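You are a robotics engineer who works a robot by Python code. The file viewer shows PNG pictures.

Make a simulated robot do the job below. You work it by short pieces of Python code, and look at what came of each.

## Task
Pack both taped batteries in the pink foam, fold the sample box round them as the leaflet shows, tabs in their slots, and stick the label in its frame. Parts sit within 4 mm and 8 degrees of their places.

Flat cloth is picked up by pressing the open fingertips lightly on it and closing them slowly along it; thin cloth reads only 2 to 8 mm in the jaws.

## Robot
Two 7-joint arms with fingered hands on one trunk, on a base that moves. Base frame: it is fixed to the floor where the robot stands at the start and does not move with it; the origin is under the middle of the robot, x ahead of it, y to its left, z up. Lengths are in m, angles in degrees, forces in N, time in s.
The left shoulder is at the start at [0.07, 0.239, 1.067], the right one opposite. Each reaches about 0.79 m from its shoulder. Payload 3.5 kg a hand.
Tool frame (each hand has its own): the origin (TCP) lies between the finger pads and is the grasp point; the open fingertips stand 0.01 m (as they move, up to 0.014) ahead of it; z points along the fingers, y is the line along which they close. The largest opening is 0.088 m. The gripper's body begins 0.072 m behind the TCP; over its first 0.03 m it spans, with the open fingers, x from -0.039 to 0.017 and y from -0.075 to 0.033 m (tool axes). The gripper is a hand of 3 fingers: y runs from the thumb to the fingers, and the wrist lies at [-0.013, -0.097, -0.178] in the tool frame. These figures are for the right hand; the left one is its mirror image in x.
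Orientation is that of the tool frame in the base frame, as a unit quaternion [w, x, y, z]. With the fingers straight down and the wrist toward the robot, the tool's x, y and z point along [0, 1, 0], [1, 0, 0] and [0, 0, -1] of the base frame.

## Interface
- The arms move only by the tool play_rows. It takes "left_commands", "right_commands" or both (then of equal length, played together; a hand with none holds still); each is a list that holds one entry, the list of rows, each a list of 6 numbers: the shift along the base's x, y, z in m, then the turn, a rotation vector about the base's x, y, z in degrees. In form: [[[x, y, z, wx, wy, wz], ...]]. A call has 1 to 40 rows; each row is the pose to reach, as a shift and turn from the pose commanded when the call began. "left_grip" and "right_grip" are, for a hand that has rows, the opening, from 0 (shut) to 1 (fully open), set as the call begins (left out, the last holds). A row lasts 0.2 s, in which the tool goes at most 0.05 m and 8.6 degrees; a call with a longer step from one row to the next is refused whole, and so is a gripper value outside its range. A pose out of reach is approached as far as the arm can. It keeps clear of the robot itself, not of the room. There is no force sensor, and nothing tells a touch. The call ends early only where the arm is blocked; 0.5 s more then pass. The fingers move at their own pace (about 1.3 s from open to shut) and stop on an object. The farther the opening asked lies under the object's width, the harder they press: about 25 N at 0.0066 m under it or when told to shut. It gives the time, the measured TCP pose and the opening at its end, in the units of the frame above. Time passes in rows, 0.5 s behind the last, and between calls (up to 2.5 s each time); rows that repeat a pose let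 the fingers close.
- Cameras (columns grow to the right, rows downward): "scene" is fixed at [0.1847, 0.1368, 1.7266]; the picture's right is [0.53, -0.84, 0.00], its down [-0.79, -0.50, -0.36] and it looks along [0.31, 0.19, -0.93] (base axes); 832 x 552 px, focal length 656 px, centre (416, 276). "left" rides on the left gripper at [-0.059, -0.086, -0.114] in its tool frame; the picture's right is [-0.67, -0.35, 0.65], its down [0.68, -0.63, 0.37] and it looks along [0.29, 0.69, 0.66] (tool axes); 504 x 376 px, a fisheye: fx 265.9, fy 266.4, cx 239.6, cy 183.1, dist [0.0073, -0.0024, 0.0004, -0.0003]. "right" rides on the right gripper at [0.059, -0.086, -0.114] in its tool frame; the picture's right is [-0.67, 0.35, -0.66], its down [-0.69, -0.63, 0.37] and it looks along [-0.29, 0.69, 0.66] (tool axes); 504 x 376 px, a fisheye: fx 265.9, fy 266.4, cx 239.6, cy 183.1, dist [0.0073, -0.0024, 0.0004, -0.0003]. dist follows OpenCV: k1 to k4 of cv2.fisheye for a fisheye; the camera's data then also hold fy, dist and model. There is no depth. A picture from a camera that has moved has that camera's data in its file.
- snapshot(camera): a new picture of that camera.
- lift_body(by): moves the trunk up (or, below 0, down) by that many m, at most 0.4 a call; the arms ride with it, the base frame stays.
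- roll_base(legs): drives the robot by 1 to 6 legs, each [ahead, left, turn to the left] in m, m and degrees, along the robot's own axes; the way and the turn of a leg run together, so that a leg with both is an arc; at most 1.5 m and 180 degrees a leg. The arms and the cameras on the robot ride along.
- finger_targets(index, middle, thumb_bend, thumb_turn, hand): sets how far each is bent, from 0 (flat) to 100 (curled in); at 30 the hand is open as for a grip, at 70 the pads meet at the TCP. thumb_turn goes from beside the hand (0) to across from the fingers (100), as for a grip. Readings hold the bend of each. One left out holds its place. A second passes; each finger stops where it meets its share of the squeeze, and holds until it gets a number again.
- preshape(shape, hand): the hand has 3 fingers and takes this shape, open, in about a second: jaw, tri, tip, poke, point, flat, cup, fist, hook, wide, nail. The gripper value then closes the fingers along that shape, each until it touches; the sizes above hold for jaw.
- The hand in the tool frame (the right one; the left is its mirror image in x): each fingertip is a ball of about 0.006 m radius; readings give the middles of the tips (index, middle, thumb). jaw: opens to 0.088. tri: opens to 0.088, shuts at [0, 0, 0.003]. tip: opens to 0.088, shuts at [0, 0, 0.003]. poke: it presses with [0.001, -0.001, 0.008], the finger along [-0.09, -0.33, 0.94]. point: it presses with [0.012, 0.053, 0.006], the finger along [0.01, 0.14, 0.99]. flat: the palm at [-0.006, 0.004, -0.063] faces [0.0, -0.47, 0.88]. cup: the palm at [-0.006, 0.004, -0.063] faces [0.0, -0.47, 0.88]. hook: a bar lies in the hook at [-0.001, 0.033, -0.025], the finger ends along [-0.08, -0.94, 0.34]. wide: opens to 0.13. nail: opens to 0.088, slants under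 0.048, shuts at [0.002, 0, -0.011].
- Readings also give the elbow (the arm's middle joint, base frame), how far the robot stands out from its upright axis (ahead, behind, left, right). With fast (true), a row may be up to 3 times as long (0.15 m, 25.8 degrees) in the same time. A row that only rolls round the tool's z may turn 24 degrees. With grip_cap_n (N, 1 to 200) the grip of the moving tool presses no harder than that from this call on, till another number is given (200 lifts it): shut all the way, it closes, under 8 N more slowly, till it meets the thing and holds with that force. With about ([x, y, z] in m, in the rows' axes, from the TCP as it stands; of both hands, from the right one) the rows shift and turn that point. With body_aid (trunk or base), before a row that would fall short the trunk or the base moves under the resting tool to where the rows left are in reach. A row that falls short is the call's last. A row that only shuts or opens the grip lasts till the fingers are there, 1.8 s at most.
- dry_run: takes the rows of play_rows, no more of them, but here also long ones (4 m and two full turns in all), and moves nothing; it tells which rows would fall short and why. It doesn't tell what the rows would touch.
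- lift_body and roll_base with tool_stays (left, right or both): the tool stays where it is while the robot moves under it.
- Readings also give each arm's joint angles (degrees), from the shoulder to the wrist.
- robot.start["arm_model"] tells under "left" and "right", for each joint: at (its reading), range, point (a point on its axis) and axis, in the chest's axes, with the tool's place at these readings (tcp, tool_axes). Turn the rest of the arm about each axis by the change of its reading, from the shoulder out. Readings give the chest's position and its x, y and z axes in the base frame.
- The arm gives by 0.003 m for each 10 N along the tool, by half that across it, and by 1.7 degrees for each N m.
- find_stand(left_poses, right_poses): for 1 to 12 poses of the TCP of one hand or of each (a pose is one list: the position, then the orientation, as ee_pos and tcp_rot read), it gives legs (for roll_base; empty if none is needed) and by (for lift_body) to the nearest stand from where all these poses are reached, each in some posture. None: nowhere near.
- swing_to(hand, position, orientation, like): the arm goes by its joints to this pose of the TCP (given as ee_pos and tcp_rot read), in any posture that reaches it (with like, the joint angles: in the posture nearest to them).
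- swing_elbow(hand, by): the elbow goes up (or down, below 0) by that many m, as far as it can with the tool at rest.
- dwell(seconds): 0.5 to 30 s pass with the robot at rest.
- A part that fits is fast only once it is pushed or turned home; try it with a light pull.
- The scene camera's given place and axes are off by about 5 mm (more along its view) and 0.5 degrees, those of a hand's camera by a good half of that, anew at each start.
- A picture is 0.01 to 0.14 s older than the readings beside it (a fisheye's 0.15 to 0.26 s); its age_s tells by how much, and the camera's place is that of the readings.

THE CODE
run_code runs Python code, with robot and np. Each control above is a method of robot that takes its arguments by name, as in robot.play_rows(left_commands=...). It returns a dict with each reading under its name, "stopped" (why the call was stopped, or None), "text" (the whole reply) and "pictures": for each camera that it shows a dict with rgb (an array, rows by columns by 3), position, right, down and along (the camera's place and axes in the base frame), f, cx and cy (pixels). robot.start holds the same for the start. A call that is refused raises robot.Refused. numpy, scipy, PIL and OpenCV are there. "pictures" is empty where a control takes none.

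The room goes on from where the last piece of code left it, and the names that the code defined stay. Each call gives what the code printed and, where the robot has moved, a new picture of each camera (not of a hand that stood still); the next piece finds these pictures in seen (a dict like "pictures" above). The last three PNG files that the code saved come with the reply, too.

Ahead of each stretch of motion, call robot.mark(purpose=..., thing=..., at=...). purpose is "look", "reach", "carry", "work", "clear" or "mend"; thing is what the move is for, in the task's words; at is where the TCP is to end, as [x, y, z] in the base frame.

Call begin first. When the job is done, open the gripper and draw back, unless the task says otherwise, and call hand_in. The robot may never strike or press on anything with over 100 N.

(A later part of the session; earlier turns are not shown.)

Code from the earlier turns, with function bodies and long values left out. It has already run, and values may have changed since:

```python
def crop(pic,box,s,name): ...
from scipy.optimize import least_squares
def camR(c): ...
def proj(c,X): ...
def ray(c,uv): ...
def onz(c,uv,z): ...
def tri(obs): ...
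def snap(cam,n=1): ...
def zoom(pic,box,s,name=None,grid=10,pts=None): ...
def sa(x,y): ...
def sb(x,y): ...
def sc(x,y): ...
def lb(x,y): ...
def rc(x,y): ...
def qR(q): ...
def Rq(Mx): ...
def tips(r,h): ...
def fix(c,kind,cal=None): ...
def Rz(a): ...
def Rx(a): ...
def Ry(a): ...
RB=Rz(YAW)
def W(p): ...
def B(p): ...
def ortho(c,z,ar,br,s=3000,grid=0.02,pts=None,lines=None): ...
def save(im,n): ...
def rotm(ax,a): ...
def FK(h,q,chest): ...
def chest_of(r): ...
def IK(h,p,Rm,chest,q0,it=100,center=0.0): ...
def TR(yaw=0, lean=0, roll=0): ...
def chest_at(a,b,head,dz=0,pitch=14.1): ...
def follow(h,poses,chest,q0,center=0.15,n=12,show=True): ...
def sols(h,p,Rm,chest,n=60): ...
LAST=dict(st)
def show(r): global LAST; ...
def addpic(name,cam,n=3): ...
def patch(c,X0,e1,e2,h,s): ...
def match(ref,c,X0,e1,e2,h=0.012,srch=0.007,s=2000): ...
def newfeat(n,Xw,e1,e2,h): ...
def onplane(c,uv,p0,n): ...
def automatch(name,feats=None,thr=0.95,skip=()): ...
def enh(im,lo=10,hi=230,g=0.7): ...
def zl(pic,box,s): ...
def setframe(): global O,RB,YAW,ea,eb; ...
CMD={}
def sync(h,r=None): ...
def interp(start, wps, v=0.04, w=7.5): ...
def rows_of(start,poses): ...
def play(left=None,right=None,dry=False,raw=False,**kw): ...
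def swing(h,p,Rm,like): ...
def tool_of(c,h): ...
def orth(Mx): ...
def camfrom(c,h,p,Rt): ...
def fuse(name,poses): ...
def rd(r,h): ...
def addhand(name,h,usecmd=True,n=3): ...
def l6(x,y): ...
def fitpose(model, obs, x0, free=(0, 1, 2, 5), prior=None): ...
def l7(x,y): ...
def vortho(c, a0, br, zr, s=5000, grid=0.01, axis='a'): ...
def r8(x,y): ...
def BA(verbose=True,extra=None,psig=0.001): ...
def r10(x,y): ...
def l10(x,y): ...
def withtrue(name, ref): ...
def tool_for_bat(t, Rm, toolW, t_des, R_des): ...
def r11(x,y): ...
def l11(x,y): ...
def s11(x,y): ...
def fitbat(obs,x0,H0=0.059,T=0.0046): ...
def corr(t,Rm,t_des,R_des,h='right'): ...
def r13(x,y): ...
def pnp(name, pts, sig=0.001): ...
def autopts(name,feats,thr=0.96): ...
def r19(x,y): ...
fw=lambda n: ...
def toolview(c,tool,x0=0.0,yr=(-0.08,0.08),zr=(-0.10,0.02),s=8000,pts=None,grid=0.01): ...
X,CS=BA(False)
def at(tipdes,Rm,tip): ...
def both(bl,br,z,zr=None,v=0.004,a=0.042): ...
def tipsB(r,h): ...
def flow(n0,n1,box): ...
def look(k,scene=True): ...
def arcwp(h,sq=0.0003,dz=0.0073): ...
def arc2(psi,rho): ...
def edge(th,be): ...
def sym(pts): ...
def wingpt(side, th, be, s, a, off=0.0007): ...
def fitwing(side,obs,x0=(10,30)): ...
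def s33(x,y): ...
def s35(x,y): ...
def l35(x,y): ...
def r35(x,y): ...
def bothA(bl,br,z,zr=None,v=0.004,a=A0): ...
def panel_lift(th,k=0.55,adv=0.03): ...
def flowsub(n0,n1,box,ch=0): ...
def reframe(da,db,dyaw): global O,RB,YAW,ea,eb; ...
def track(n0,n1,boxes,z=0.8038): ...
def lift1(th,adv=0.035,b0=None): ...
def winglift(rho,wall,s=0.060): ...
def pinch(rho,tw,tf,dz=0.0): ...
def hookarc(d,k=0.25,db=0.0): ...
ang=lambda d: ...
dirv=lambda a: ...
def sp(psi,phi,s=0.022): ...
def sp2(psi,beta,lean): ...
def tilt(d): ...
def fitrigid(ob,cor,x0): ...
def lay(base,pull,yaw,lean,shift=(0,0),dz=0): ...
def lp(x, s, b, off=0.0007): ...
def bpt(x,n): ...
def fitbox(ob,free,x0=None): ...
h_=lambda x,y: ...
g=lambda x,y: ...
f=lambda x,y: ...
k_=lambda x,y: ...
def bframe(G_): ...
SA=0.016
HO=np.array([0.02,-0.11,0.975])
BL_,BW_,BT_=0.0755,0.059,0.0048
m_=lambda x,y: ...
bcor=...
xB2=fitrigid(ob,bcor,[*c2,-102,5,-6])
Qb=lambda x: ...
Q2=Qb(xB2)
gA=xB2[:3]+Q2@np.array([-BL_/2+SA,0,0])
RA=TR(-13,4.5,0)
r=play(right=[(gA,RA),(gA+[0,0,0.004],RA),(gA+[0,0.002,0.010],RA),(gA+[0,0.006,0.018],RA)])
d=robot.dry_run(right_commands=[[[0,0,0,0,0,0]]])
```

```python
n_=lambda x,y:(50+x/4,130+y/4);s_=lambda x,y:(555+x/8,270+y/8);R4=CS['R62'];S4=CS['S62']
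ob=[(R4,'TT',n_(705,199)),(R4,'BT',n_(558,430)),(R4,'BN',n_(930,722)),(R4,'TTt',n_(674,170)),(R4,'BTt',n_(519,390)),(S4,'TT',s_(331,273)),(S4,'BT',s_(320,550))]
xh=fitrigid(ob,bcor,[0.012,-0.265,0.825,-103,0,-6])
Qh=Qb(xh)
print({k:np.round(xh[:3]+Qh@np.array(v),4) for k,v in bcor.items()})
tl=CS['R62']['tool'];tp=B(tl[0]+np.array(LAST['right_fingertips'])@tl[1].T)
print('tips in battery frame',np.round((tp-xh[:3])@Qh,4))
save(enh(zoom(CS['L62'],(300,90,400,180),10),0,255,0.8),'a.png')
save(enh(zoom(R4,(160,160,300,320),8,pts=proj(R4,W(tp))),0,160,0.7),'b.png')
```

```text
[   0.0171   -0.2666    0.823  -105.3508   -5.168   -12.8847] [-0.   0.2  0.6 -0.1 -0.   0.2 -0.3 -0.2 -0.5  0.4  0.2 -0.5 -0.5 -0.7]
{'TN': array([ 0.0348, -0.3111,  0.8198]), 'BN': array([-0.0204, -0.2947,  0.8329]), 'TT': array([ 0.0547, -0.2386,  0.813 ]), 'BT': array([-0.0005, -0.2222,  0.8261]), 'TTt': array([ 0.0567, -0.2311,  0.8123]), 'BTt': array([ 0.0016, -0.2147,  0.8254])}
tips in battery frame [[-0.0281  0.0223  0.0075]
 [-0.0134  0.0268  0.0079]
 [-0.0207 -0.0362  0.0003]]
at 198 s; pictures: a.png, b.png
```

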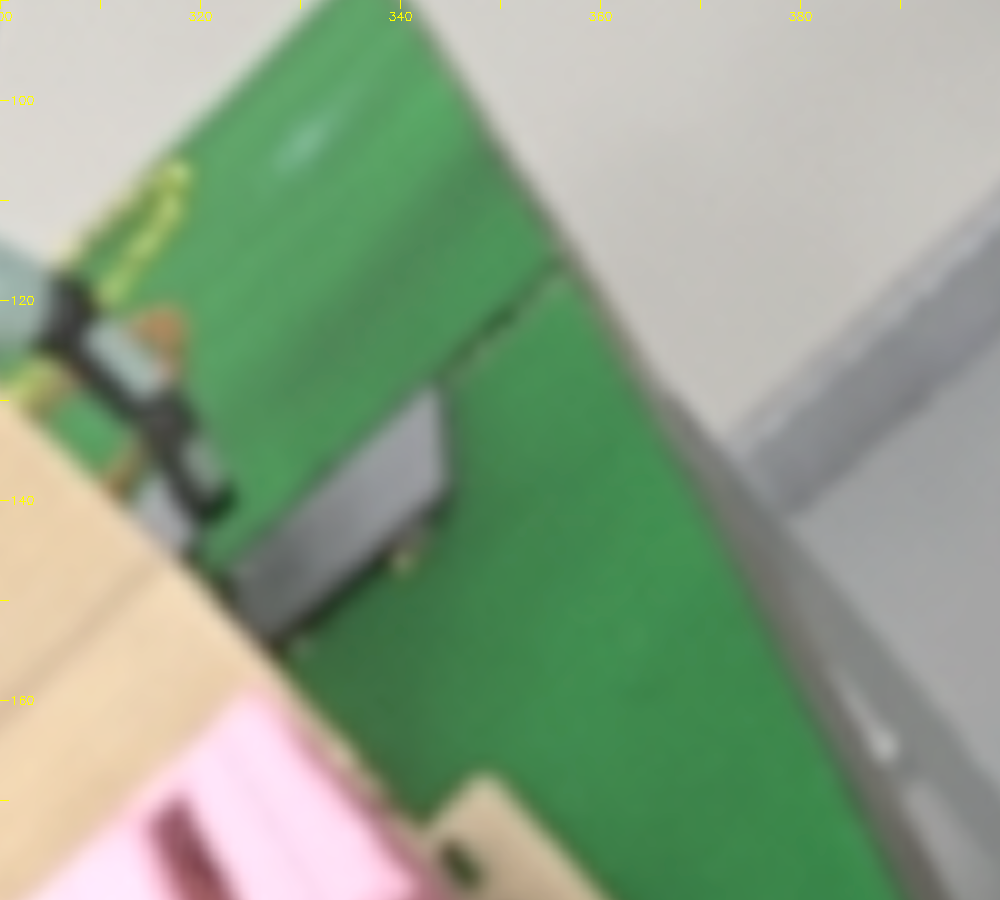

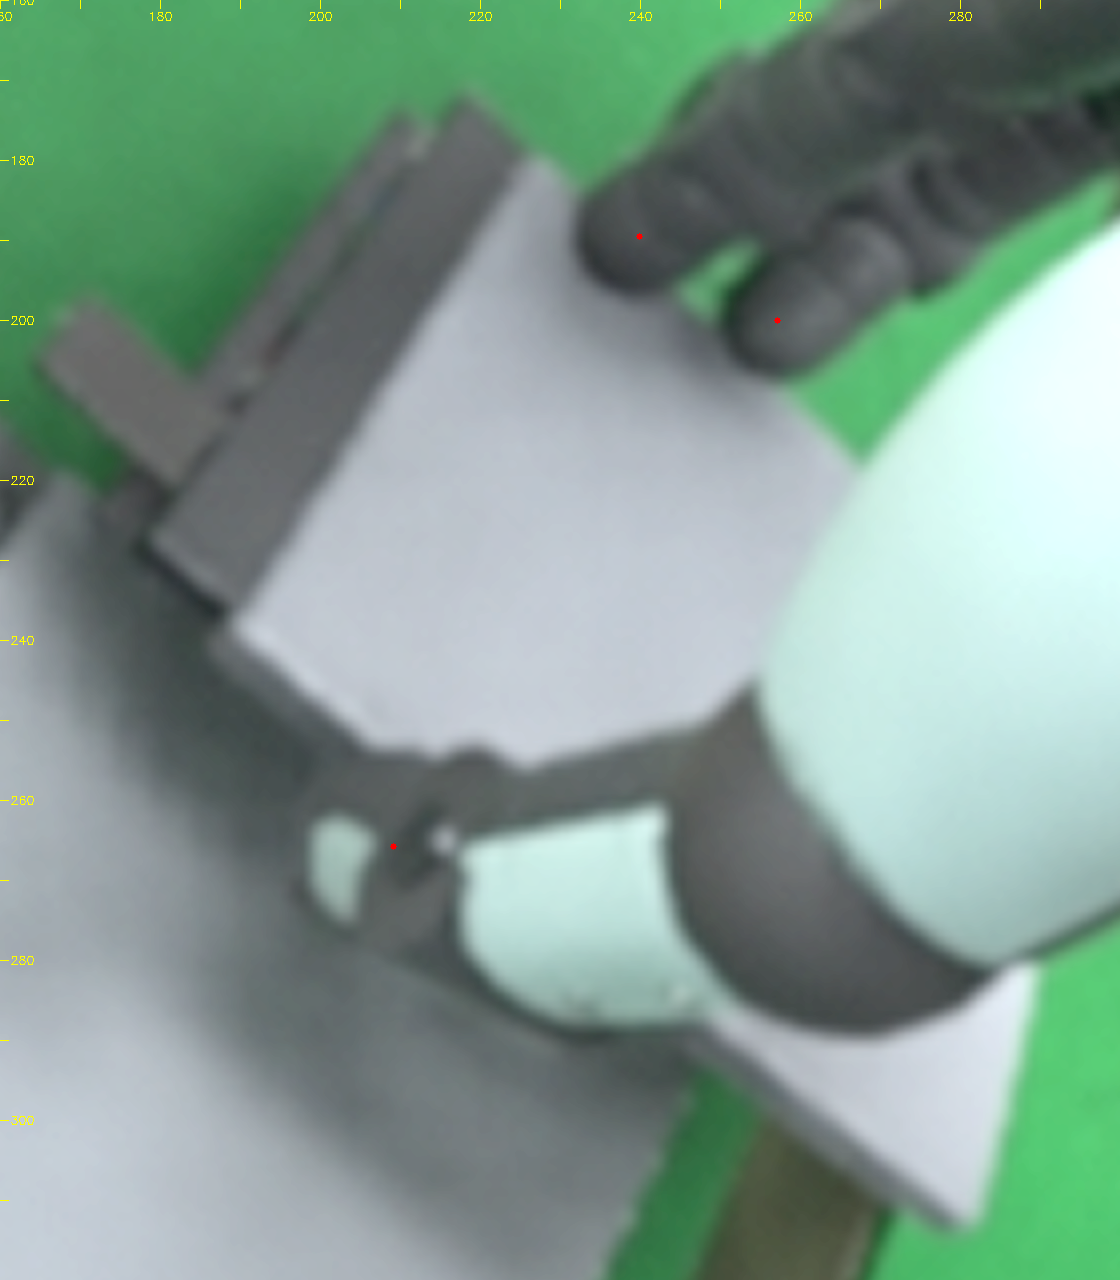

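```python
pR=B(CMD['right'][0])
robot.mark(purpose='mend',thing='taped battery (regrip; the fingers stuck on the mat)',at=W(gA+[0.005,0.004,0.001]).tolist())
r=play(right=[(pR+[0,-0.001,-0.005],None),(pR+[0,-0.002,-0.010],None)])
print(r['right_bend'],r['right_fingertips'])
addhand('R63a','right')
r=play(right=[(pR+[0,-0.002,-0.010],None)],right_grip=0.88,grip_cap_n=200)
print(r['right_bend'],r['right_fingertips'],np.round(tipsB(r,'right'),4))
addhand('R63','right');addpic('S63','scene')
save(np.hstack([enh(zoom(CS[k],(70,150,310,376),4),0,200,0.8) for k in('R63a','R63')]),'a.png')
```

```text
t 198.6 stopped None
left [0.0549 0.1764 0.8896] y [ 0.031 -0.766  0.643] z [ 0.021 -0.642 -0.766] w 0.0393 q [34.2, 43.8, -4.6, 87.9, 148.9, -97.9, -41.0]
right [ 0.0143 -0.2436  0.82  ] y [ 0.972 -0.223 -0.075] z [-0.072  0.022 -0.997] w 0.0543 q [56.5, 69.5, -59.1, 133.5, 71.1, -104.1, 124.4]
   right meas-cmd mm [ 0.1  0.1 -0.2] deg [ 0.28 -0.25  0.03]
[44.0, 42.0, 52.0, 100.0] [[0.0048, 0.033, 0.005], [-0.0101, 0.0368, 0.0039], [0.0004, -0.0262, 0.0028]]
R63a tool [ 0.0142 -0.244   0.8205] dev mm [[-0.1, -0.6, 0.8], [0.1, 0.4, -0.5], [-0.0, 0.2, -0.3]] [[0.04, -0.04, -0.07], [0.12, -0.11, 0.05], [-0.16, 0.14, 0.02]]
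t 200.0 stopped None
left [0.0549 0.1764 0.8895] y [ 0.031 -0.766  0.643] z [ 0.021 -0.642 -0.766] w 0.0393 q [34.2, 43.7, -4.6, 87.9, 148.9, -97.9, -41.0]
right [ 0.0143 -0.2436  0.8203] y [ 0.972 -0.223 -0.075] z [-0.072  0.022 -0.997] w 0.0775 q [56.6, 69.5, -59.1, 133.5, 71.1, -104.2, 124.4]
   right meas-cmd mm [0.1 0.1 0.1] deg [ 0.28 -0.25  0.03]
[34.0, 35.0, 35.0, 98.0] [[0.0051, 0.0457, 0.0027], [-0.0107, 0.044, 0.0028], [-0.0001, -0.0446, 0.0017]] [[ 0.0597 -0.2488  0.8142]
 [ 0.0545 -0.2638  0.8141]
 [-0.0291 -0.2337  0.822 ]]
R63 tool [ 0.0143 -0.244   0.8207] dev mm [[-0.0, -0.6, 0.9], [0.1, 0.4, -0.4], [-0.1, 0.2, -0.5]] [[0.01, -0.06, -0.07], [0.14, -0.1, 0.05], [-0.14, 0.15, 0.02]]
at 200 s; pictures: scene, right, a.png
```

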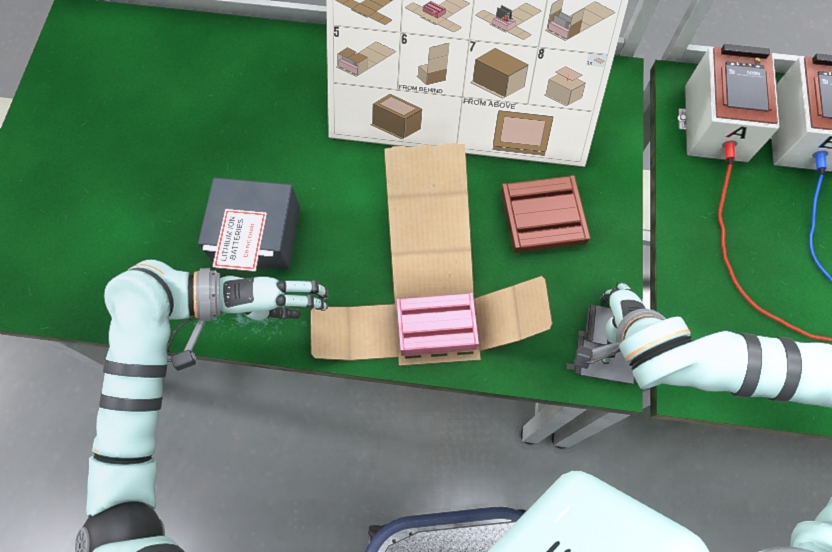

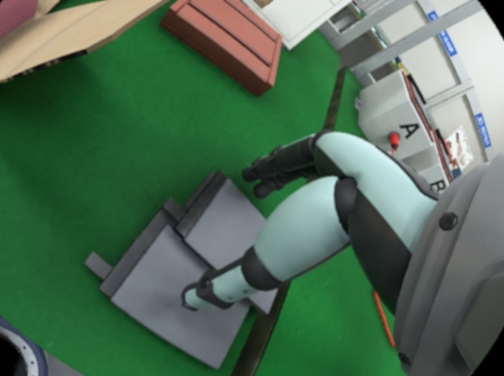

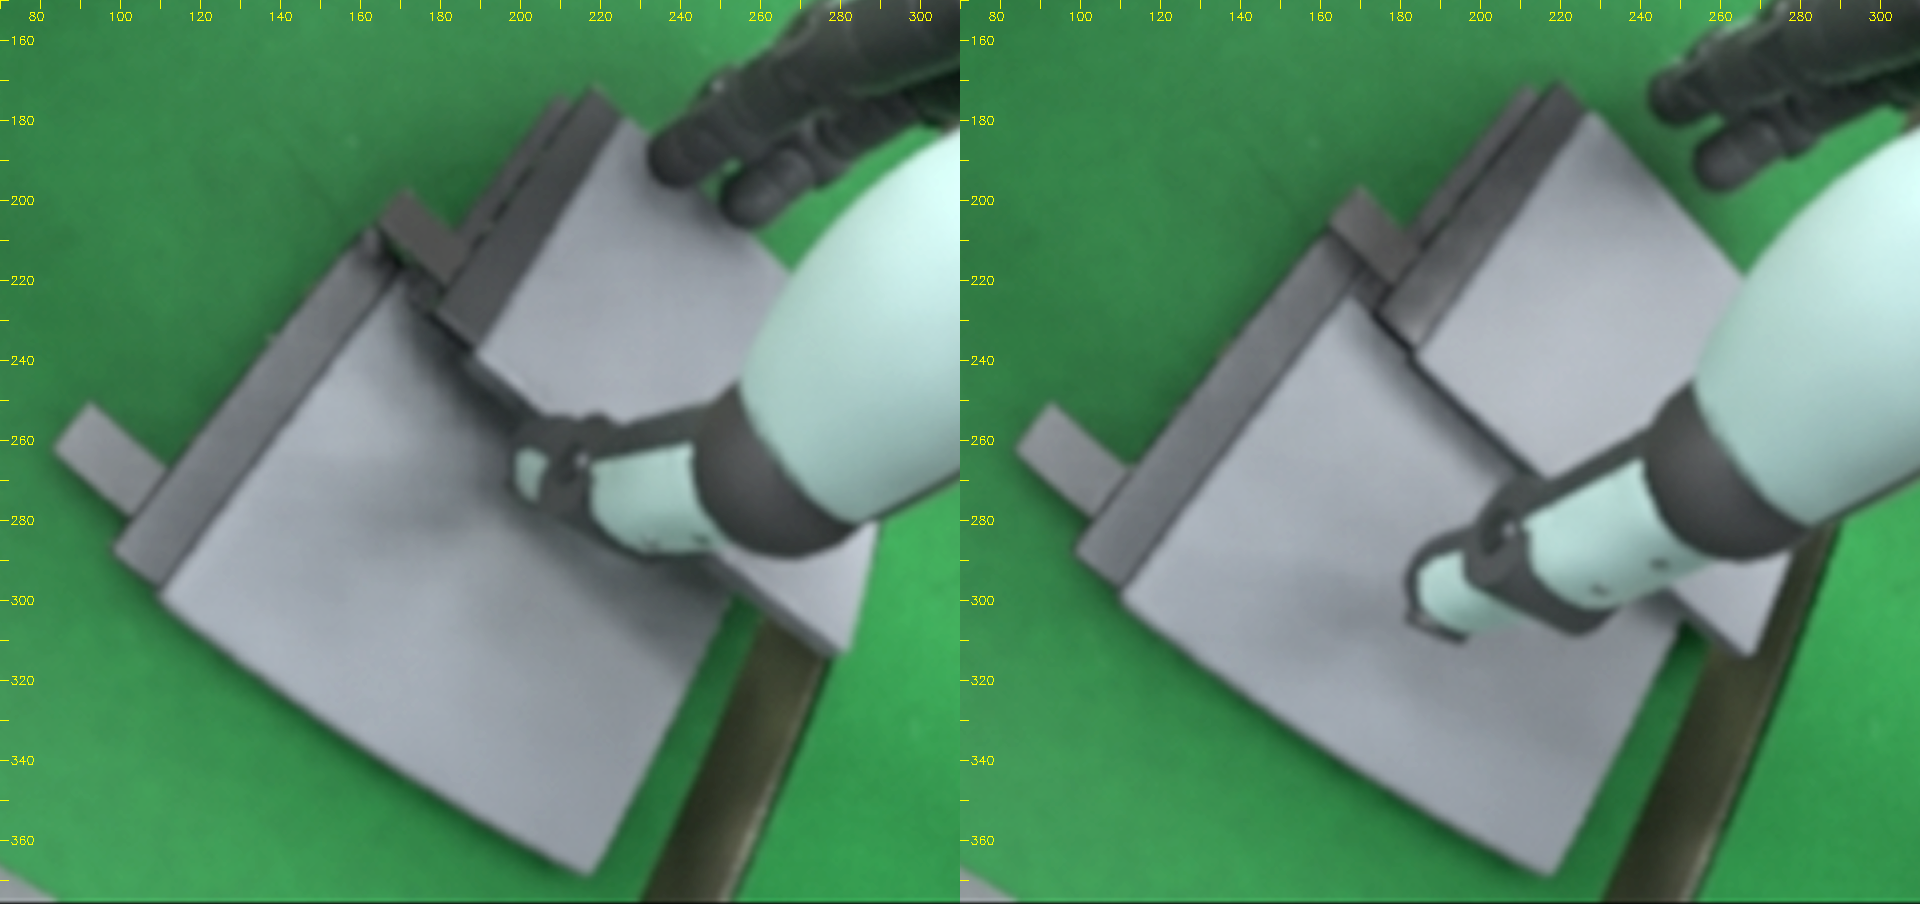

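```python
n_=lambda x,y:(70+x/4,150+y/4);R4=CS['R63']
ob=[(R4,'TT',n_(631,111)),(R4,'BT',n_(454,352)),(R4,'BN',n_(791,657)),(R4,'TTt',n_(597,82)),(R4,'BTt',n_(419,312))]
xh=fitrigid(ob,bcor,[0.017,-0.265,0.81,-103,0,-6])
def fitflat(ob,z,tilt,x0):
    s=least_squares(lambda x:np.concatenate([proj(c,W(np.array([x[0],x[1],z])+Rz(x[2])@Rx(tilt)@np.array(bcor[n])))-uv for c,n,uv in ob]),x0,x_scale=[.001,.001,1]);print(np.round(s.x,4),np.round(s.fun,1));return np.array([s.x[0],s.x[1],z,s.x[2],0,tilt])
xh2=fitflat(ob,0.8095,-5.5,[0.017,-0.265,-103])
ob1=[(R4,'BT',n_(161,597)),(R4,'BN',n_(590,877)),(R4,'BTt',n_(114,551)),(R4,'TTt',n_(368,229))]
x1h=fitrigid(ob1,bcor,[-0.03,-0.24,0.808,-104,0,0]);x1f=fitflat(ob1,0.807,0,[-0.03,-0.24,-104])
```

```text
[   0.0155   -0.2662    0.8093 -107.2765   -0.0569   -7.3416] [-0.5  0.6  0.6 -0.   0.  -0.1  0.6 -0.5 -0.7  0. ]
[   0.0157   -0.2663 -106.953 ] [ 0.4 -0.2  0.1  0.6 -0.4 -0.4  1.5 -1.3 -1.1  0.7]
[  -0.0278   -0.2421    0.8045 -105.1308    0.8285   -4.2166] [ 0.3 -0.7 -0.   0.1 -0.3  0.6 -0.  -0. ]
[  -0.0278   -0.2418 -104.7396] [-0.5 -0.1  0.7  0.3 -1.2  1.3  1.7 -1.8]
at 200 s; pictures: none, as the robot has not moved
```

```python
Q2=Qb(xh);gA=xh[:3]+Q2@np.array([-BL_/2+SA,0,0]);gA[1]+=0.0005;gA[2]=0.8133
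RA=TR(-17.1,3.5,0);print(gA)
r=play(right=[(gA+[0,0,0.004],RA),(gA,RA)])
r=play(right=[(gA,RA)],right_grip=0.0,grip_cap_n=20)
print(r['right_bend'],r['right_fingertips'],np.round(tipsB(r,'right'),4))
addhand('R64','right');save(enh(zoom(CS['R64'],(70,150,310,376),4),0,200,0.8),'a.png')
```

```text
[ 0.022  -0.2449  0.8133]
t 200.9 stopped None
left [0.0546 0.1764 0.8896] y [ 0.03  -0.766  0.642] z [ 0.023 -0.641 -0.767] w 0.0393 q [34.2, 43.8, -4.6, 88.0, 148.9, -97.9, -41.0]
right [ 0.0225 -0.2463  0.8131] y [ 0.954 -0.296 -0.053] z [-0.05   0.017 -0.999] w 0.0774 q [56.7, 67.5, -60.0, 131.6, 70.3, -107.4, 129.4]
   right meas-cmd mm [ 0.5 -1.4 -0.2] deg [-0.04 -0.49 -0.16]
t 202.4 stopped None
left [0.0549 0.1764 0.8895] y [ 0.031 -0.766  0.643] z [ 0.021 -0.642 -0.766] w 0.0393 q [34.2, 43.7, -4.6, 87.9, 148.9, -97.9, -41.0]
right [ 0.0228 -0.246   0.8127] y [ 0.954 -0.293 -0.057] z [-0.053  0.021 -0.998] w 0.0587 q [56.7, 67.4, -60.1, 131.6, 70.2, -107.4, 129.3]
   right meas-cmd mm [ 0.8 -1.1 -0.6] deg [ 0.15 -0.31 -0.  ]
[44.0, 44.0, 43.0, 99.0] [[0.0049, 0.034, 0.0035], [-0.009, 0.0345, 0.0032], [0.0003, -0.0366, 0.0029]] [[ 0.0565 -0.2512  0.8073]
 [ 0.0529 -0.2647  0.8075]
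 [-0.0122 -0.2349  0.8119]]
R64 tool [ 0.0224 -0.2453  0.813 ] dev mm [[0.1, 0.4, 0.1], [0.3, -0.8, -0.3], [-0.5, 0.3, 0.3]] [[-0.07, -0.23, -0.07], [0.11, -0.04, 0.04], [-0.04, 0.27, 0.04]]
at 202 s; pictures: scene, right, a.png
```

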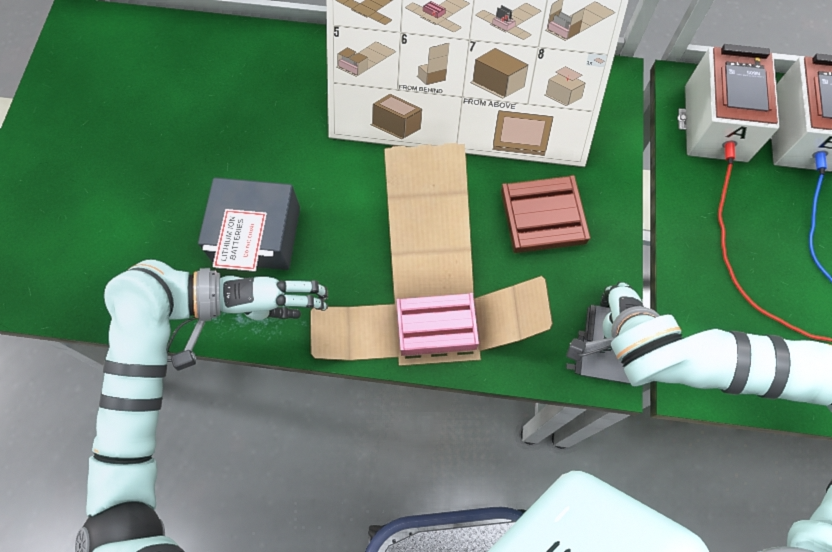

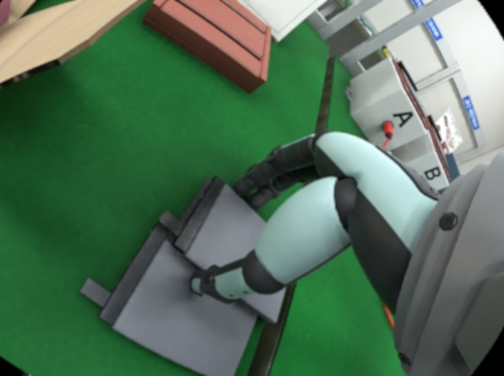

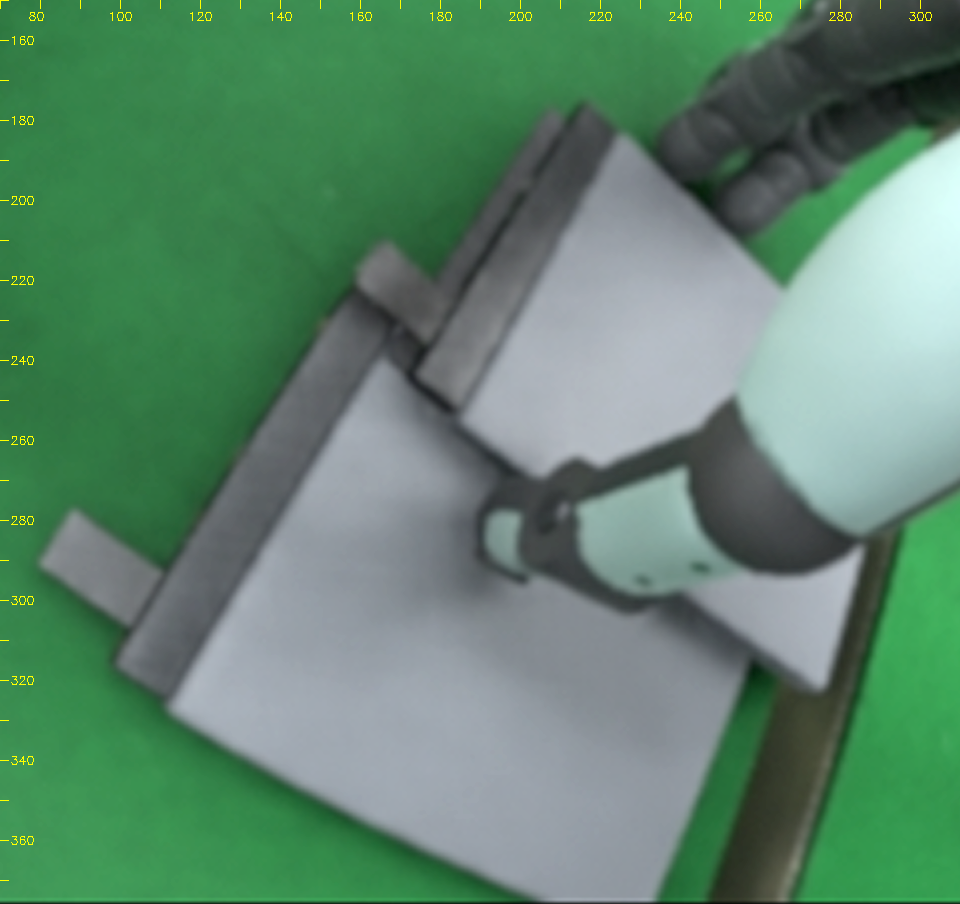

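```python
robot.mark(purpose='carry',thing='taped battery (first), to the left hand',at=W(HO).tolist())
r=play(right=[(gA+[0,0,0.004],RA),(gA+[0,0.001,0.012],RA),(gA+[0,0.004,0.025],RA)])
print(r['right_bend'],r['right_fingertips'])
addhand('R65','right');save(enh(zoom(CS['R65'],(70,150,310,376),4),0,200,0.8),'a.png')
```

```text
t 203.4 stopped None
left [0.0546 0.1766 0.8895] y [ 0.031 -0.766  0.643] z [ 0.021 -0.642 -0.766] w 0.0393 q [34.2, 43.7, -4.6, 88.0, 148.9, -97.9, -41.0]
right [ 0.0217 -0.2426  0.8388] y [ 0.954 -0.293 -0.057] z [-0.053  0.021 -0.998] w 0.0404 q [60.0, 68.6, -58.7, 133.4, 76.2, -110.6, 131.1]
   right meas-cmd mm [-0.3 -1.7  0.5] deg [ 0.15 -0.31 -0.  ]
[50.0, 48.0, 53.0, 100.0] [[0.004, 0.0283, 0.0031], [-0.0099, 0.0308, 0.004], [-0.0007, -0.0271, 0.0028]]
R65 tool [ 0.0219 -0.2421  0.8385] dev mm [[0.1, -0.8, -0.2], [-0.2, -0.5, 0.3], [0.1, 1.2, -0.2]] [[-0.03, -0.21, 0.02], [0.09, -0.05, -0.01], [-0.06, 0.26, -0.01]]
at 203 s; pictures: scene, right, a.png
```

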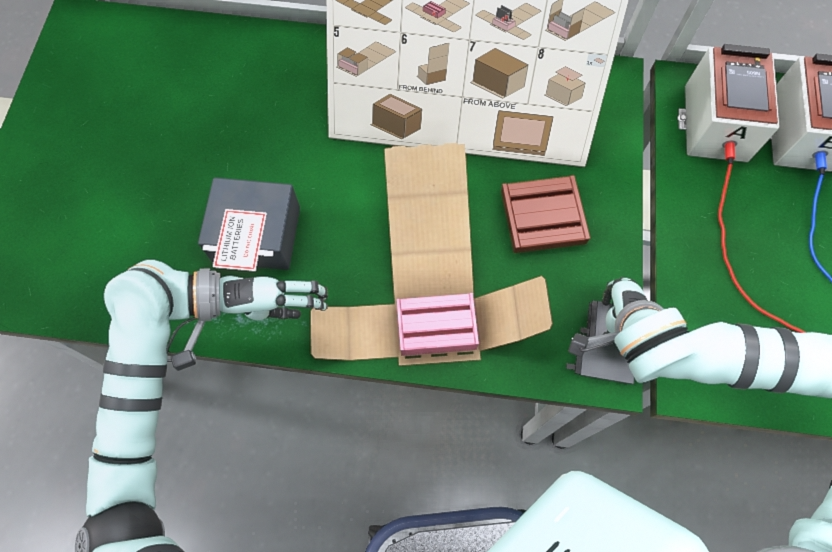

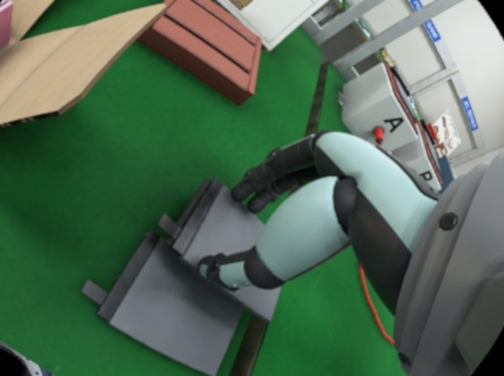

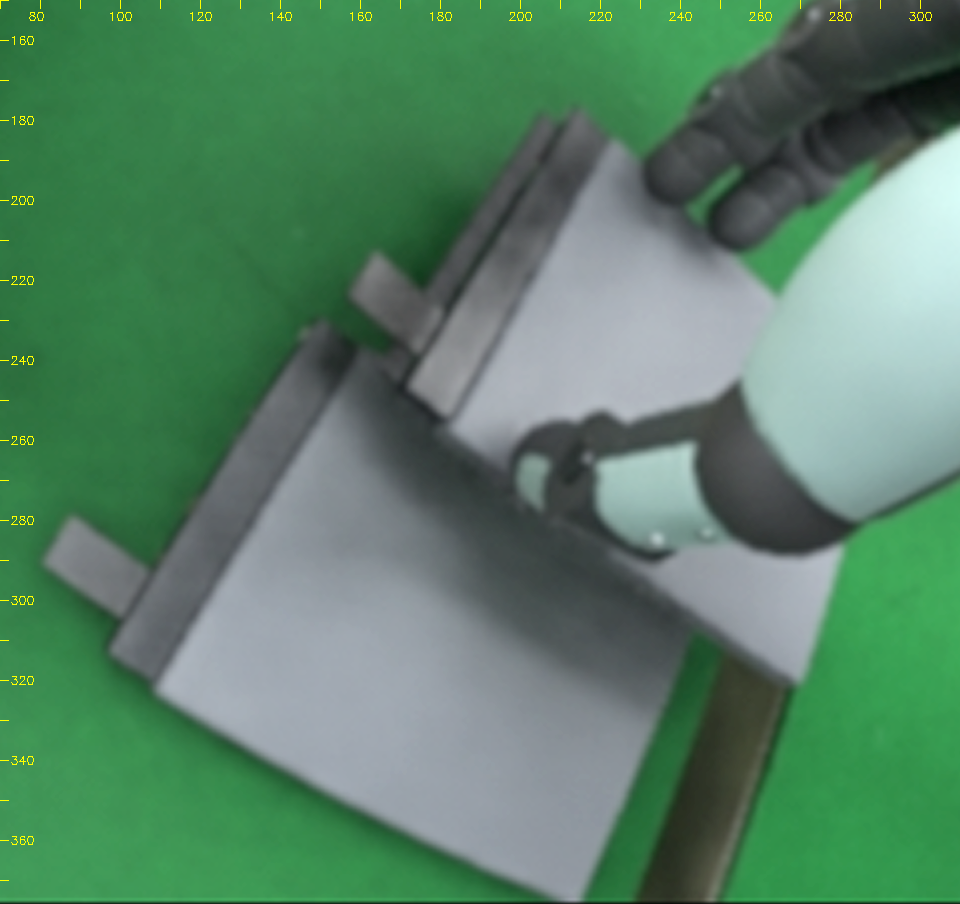

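```python
d=robot.dry_run(right_commands=[[[0,0,0,0,0,0]]]);print(d['text'],np.round(tips(LAST,'right'),3))
R4=CS['R65']
ob=[(R4,'TT',n_(611,140)),(R4,'BT',n_(446,423)),(R4,'BN',n_(801,682)),(R4,'TTt',n_(578,108)),(R4,'BTt',n_(406,386))]
xh=fitrigid(ob,bcor,[0.016,-0.265,0.83,-107,0,-4]);Qh=Qb(xh)
tl=R4['tool'];tp=B(tl[0]+np.array(LAST['right_fingertips'])@tl[1].T)
print('tips in battery frame',np.round((tp-xh[:3])@Qh,4))
def inhand(x_,tool): 
    RT=RB.T@tool[1];return RT.T@(x_[:3]-B(tool[0])),RT.T@Qb(x_)
bp,bR=inhand(xh,tl);print(bp,np.round(bR,3))
MB=np.array([[1,0,0],[0,0,-1],[0,1,0.]])  # tool B axes in the battery frame
SB=0.061;DB=0.011
def Bpose(pA,RA_,back=0.0):
    RT=RB.T@RA_;Q=RT@bR;c=pA+RT@bp
    return (c+Q@np.array([-BL_/2+SB,BW_/2-DB+back,-BT_/2]),RB@Q@MB)
HO=np.array([0.0,-0.19,0.955]);RAh=TR(85,-45)
pR=B(CMD['right'][0])
wr=[(pR+[0,0.003,0.02],None,0.012),(np.array([0.012,-0.235,0.915]),TR(5,-8),0.02),(np.array([0.0,-0.215,0.95]),TR(50,-28),0.02),(HO,RAh,0.02)]
pb=Bpose(HO,RAh,0.055);print(pb[0],np.round(RB.T@pb[1],2))
pL=B(CMD['left'][0])
wl=[(pL+[0,0.005,0.05],None,0.03),(np.array([0.05,0.05,0.99]),TR(-93,-43),0.04),(*pb,0.03)]
d=play(left=wl+[Bpose(HO,RAh)],right=wr,dry=True)
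```

```text
every row is in reach
right fingertips at the last pose, as now bent (base frame): [[0.592, 0.061, 0.833], [0.6, 0.049, 0.831], [0.542, 0.038, 0.836]] [[0.593 0.059 0.834]
 [0.6   0.047 0.833]
 [0.542 0.036 0.838]]
[   0.0158   -0.2647    0.8279 -106.5465    0.4328   -4.7294] [-0.1  0.   0.5 -0.1 -0.  -0.   0.1 -0.  -0.5  0.1]
tips in battery frame [[-0.0271  0.0269  0.0079]
 [-0.0132  0.0293  0.0072]
 [-0.0229 -0.0285  0.0068]]
[-0.0233  0.0014  0.0105] [[-1.     0.01  -0.004]
 [ 0.01   1.     0.026]
 [ 0.005  0.025 -1.   ]]
[ 0.0512 -0.1306  0.9976] [[ 1.   -0.06 -0.05]
 [-0.08 -0.69 -0.72]
 [ 0.    0.72 -0.69]]
19 rows every row is in reach
left fingertips at the last pose, as now bent (base frame): [[0.552, 0.101, 0.976], [0.565, 0.109, 0.977], [0.536, 0.135, 0.939]]
right fingertips at the last pose, as now bent (base frame): [[0.504, 0.091, 0.972], [0.514, 0.1, 0.973], [0.528, 0.06, 0.932]]
at 203 s; pictures: scene
```

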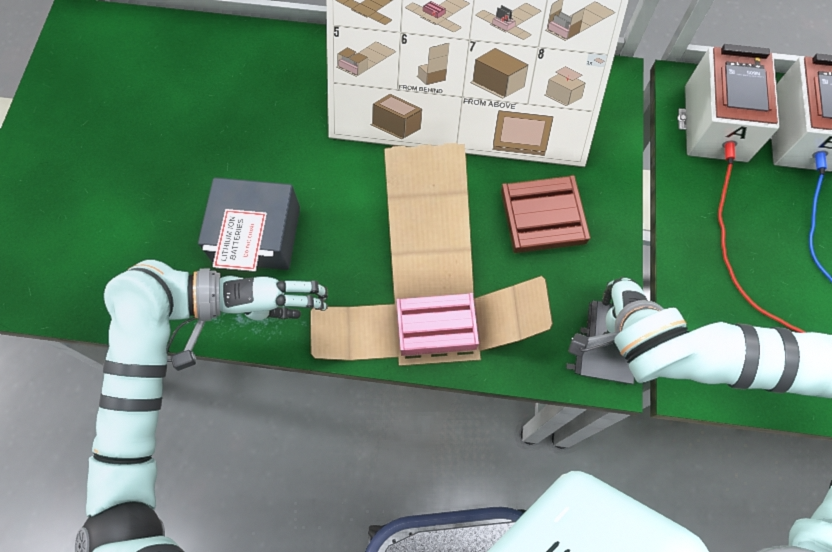

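```python
w1=[(pR+[0,0.002,0.008],None),(np.array([0.02,-0.235,0.865]),TR(15,-3),0.012),(np.array([0.015,-0.23,0.89]),TR(45,-18),0.012)]
d=play(right=w1+[(np.array([0.0,-0.21,0.94]),TR(70,-35),0.02),(HO,RAh,0.02)],dry=True)
if 'every row' in d['text']:
    r=play(right=w1)
    print(r['right_bend'],r['right_fingertips'])
    addhand('R66','right');save(enh(zoom(CS['R66'],(70,150,310,376),4),0,200,0.8),'a.png')
```

```text
19 rows every row is in reach
right fingertips at the last pose, as now bent (base frame): [[0.504, 0.091, 0.972], [0.514, 0.1, 0.973], [0.528, 0.06, 0.932]]
t 206.1 stopped None
left [0.0548 0.1762 0.8895] y [ 0.031 -0.766  0.643] z [ 0.021 -0.642 -0.766] w 0.0393 q [34.2, 43.7, -4.6, 87.8, 148.9, -98.0, -41.0]
right [ 0.0162 -0.2306  0.8893] y [0.67  0.672 0.316] z [ 0.22   0.227 -0.949] w 0.0001 q [45.0, 93.6, -49.9, 134.6, 58.3, -24.0, 40.2]
   right meas-cmd mm [ 1.2 -0.6 -0.7] deg [ 0.5  -0.12  0.19]
[70.0, 71.0, 70.0, 100.0] [[0.0039, 0.0018, 0.0028], [-0.0096, 0.0039, 0.0015], [-0.0025, -0.0014, 0.0021]]
R66 tool [ 0.0158 -0.2309  0.8893] dev mm [[0.4, -1.2, -0.7], [0.4, 0.3, -0.0], [-0.8, 0.9, 0.7]] [[0.13, -0.06, -0.03], [0.18, -0.03, 0.11], [-0.31, 0.09, -0.08]]
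at 206 s; pictures: scene, right, a.png
```

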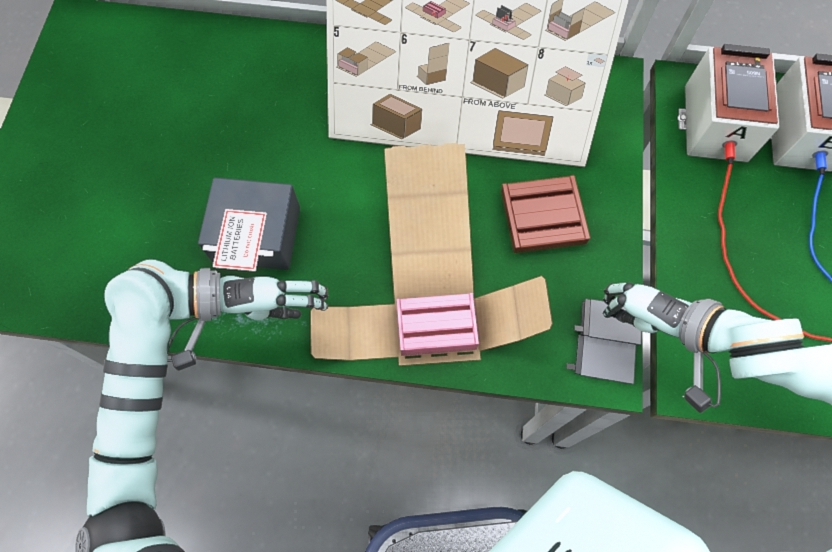

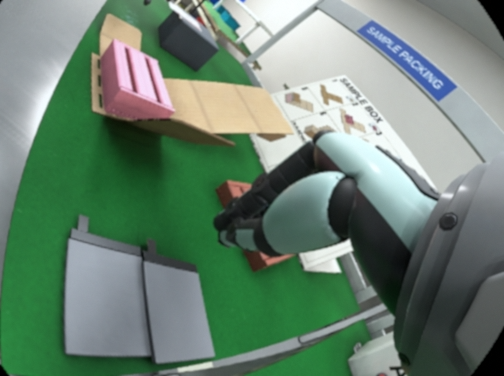

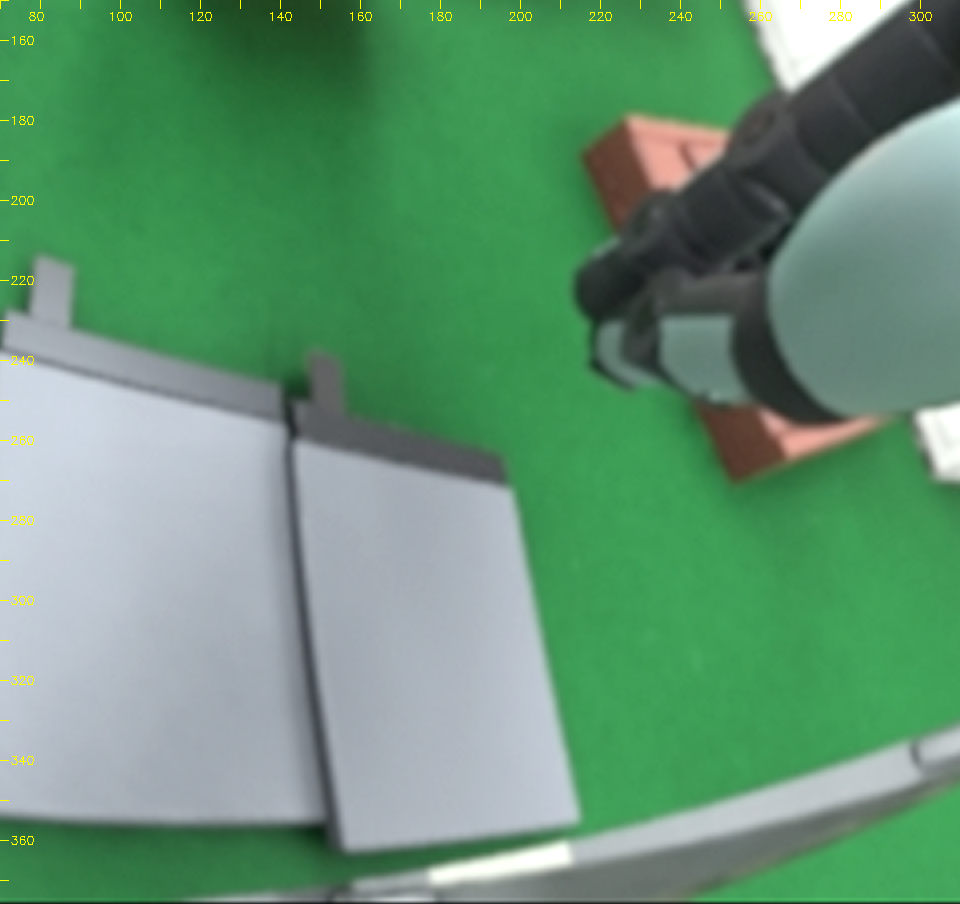

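```python
addpic('S66','scene',5)
o1=ortho(CS['R66'],0.807,(-0.13,0.09),(-0.33,-0.15),s=4500,grid=0.01);o2=ortho(CS['S66'],0.807,(-0.13,0.09),(-0.33,-0.15),s=4500,grid=0.01)
save(np.hstack([o1,o2]),'a.png')
o1=ortho(CS['R66'],0.802,(-0.13,-0.03),(-0.33,-0.08),s=5000,grid=0.01);o2=ortho(CS['S66'],0.802,(-0.13,-0.03),(-0.33,-0.08),s=5000,grid=0.01);o3=ortho(CS['R51'],0.802,(-0.13,-0.03),(-0.33,-0.08),s=5000,grid=0.01)
save(np.vstack([o1,o2,o3]),'b.png')
```

```text
at 208 s; pictures: a.png, b.png
```

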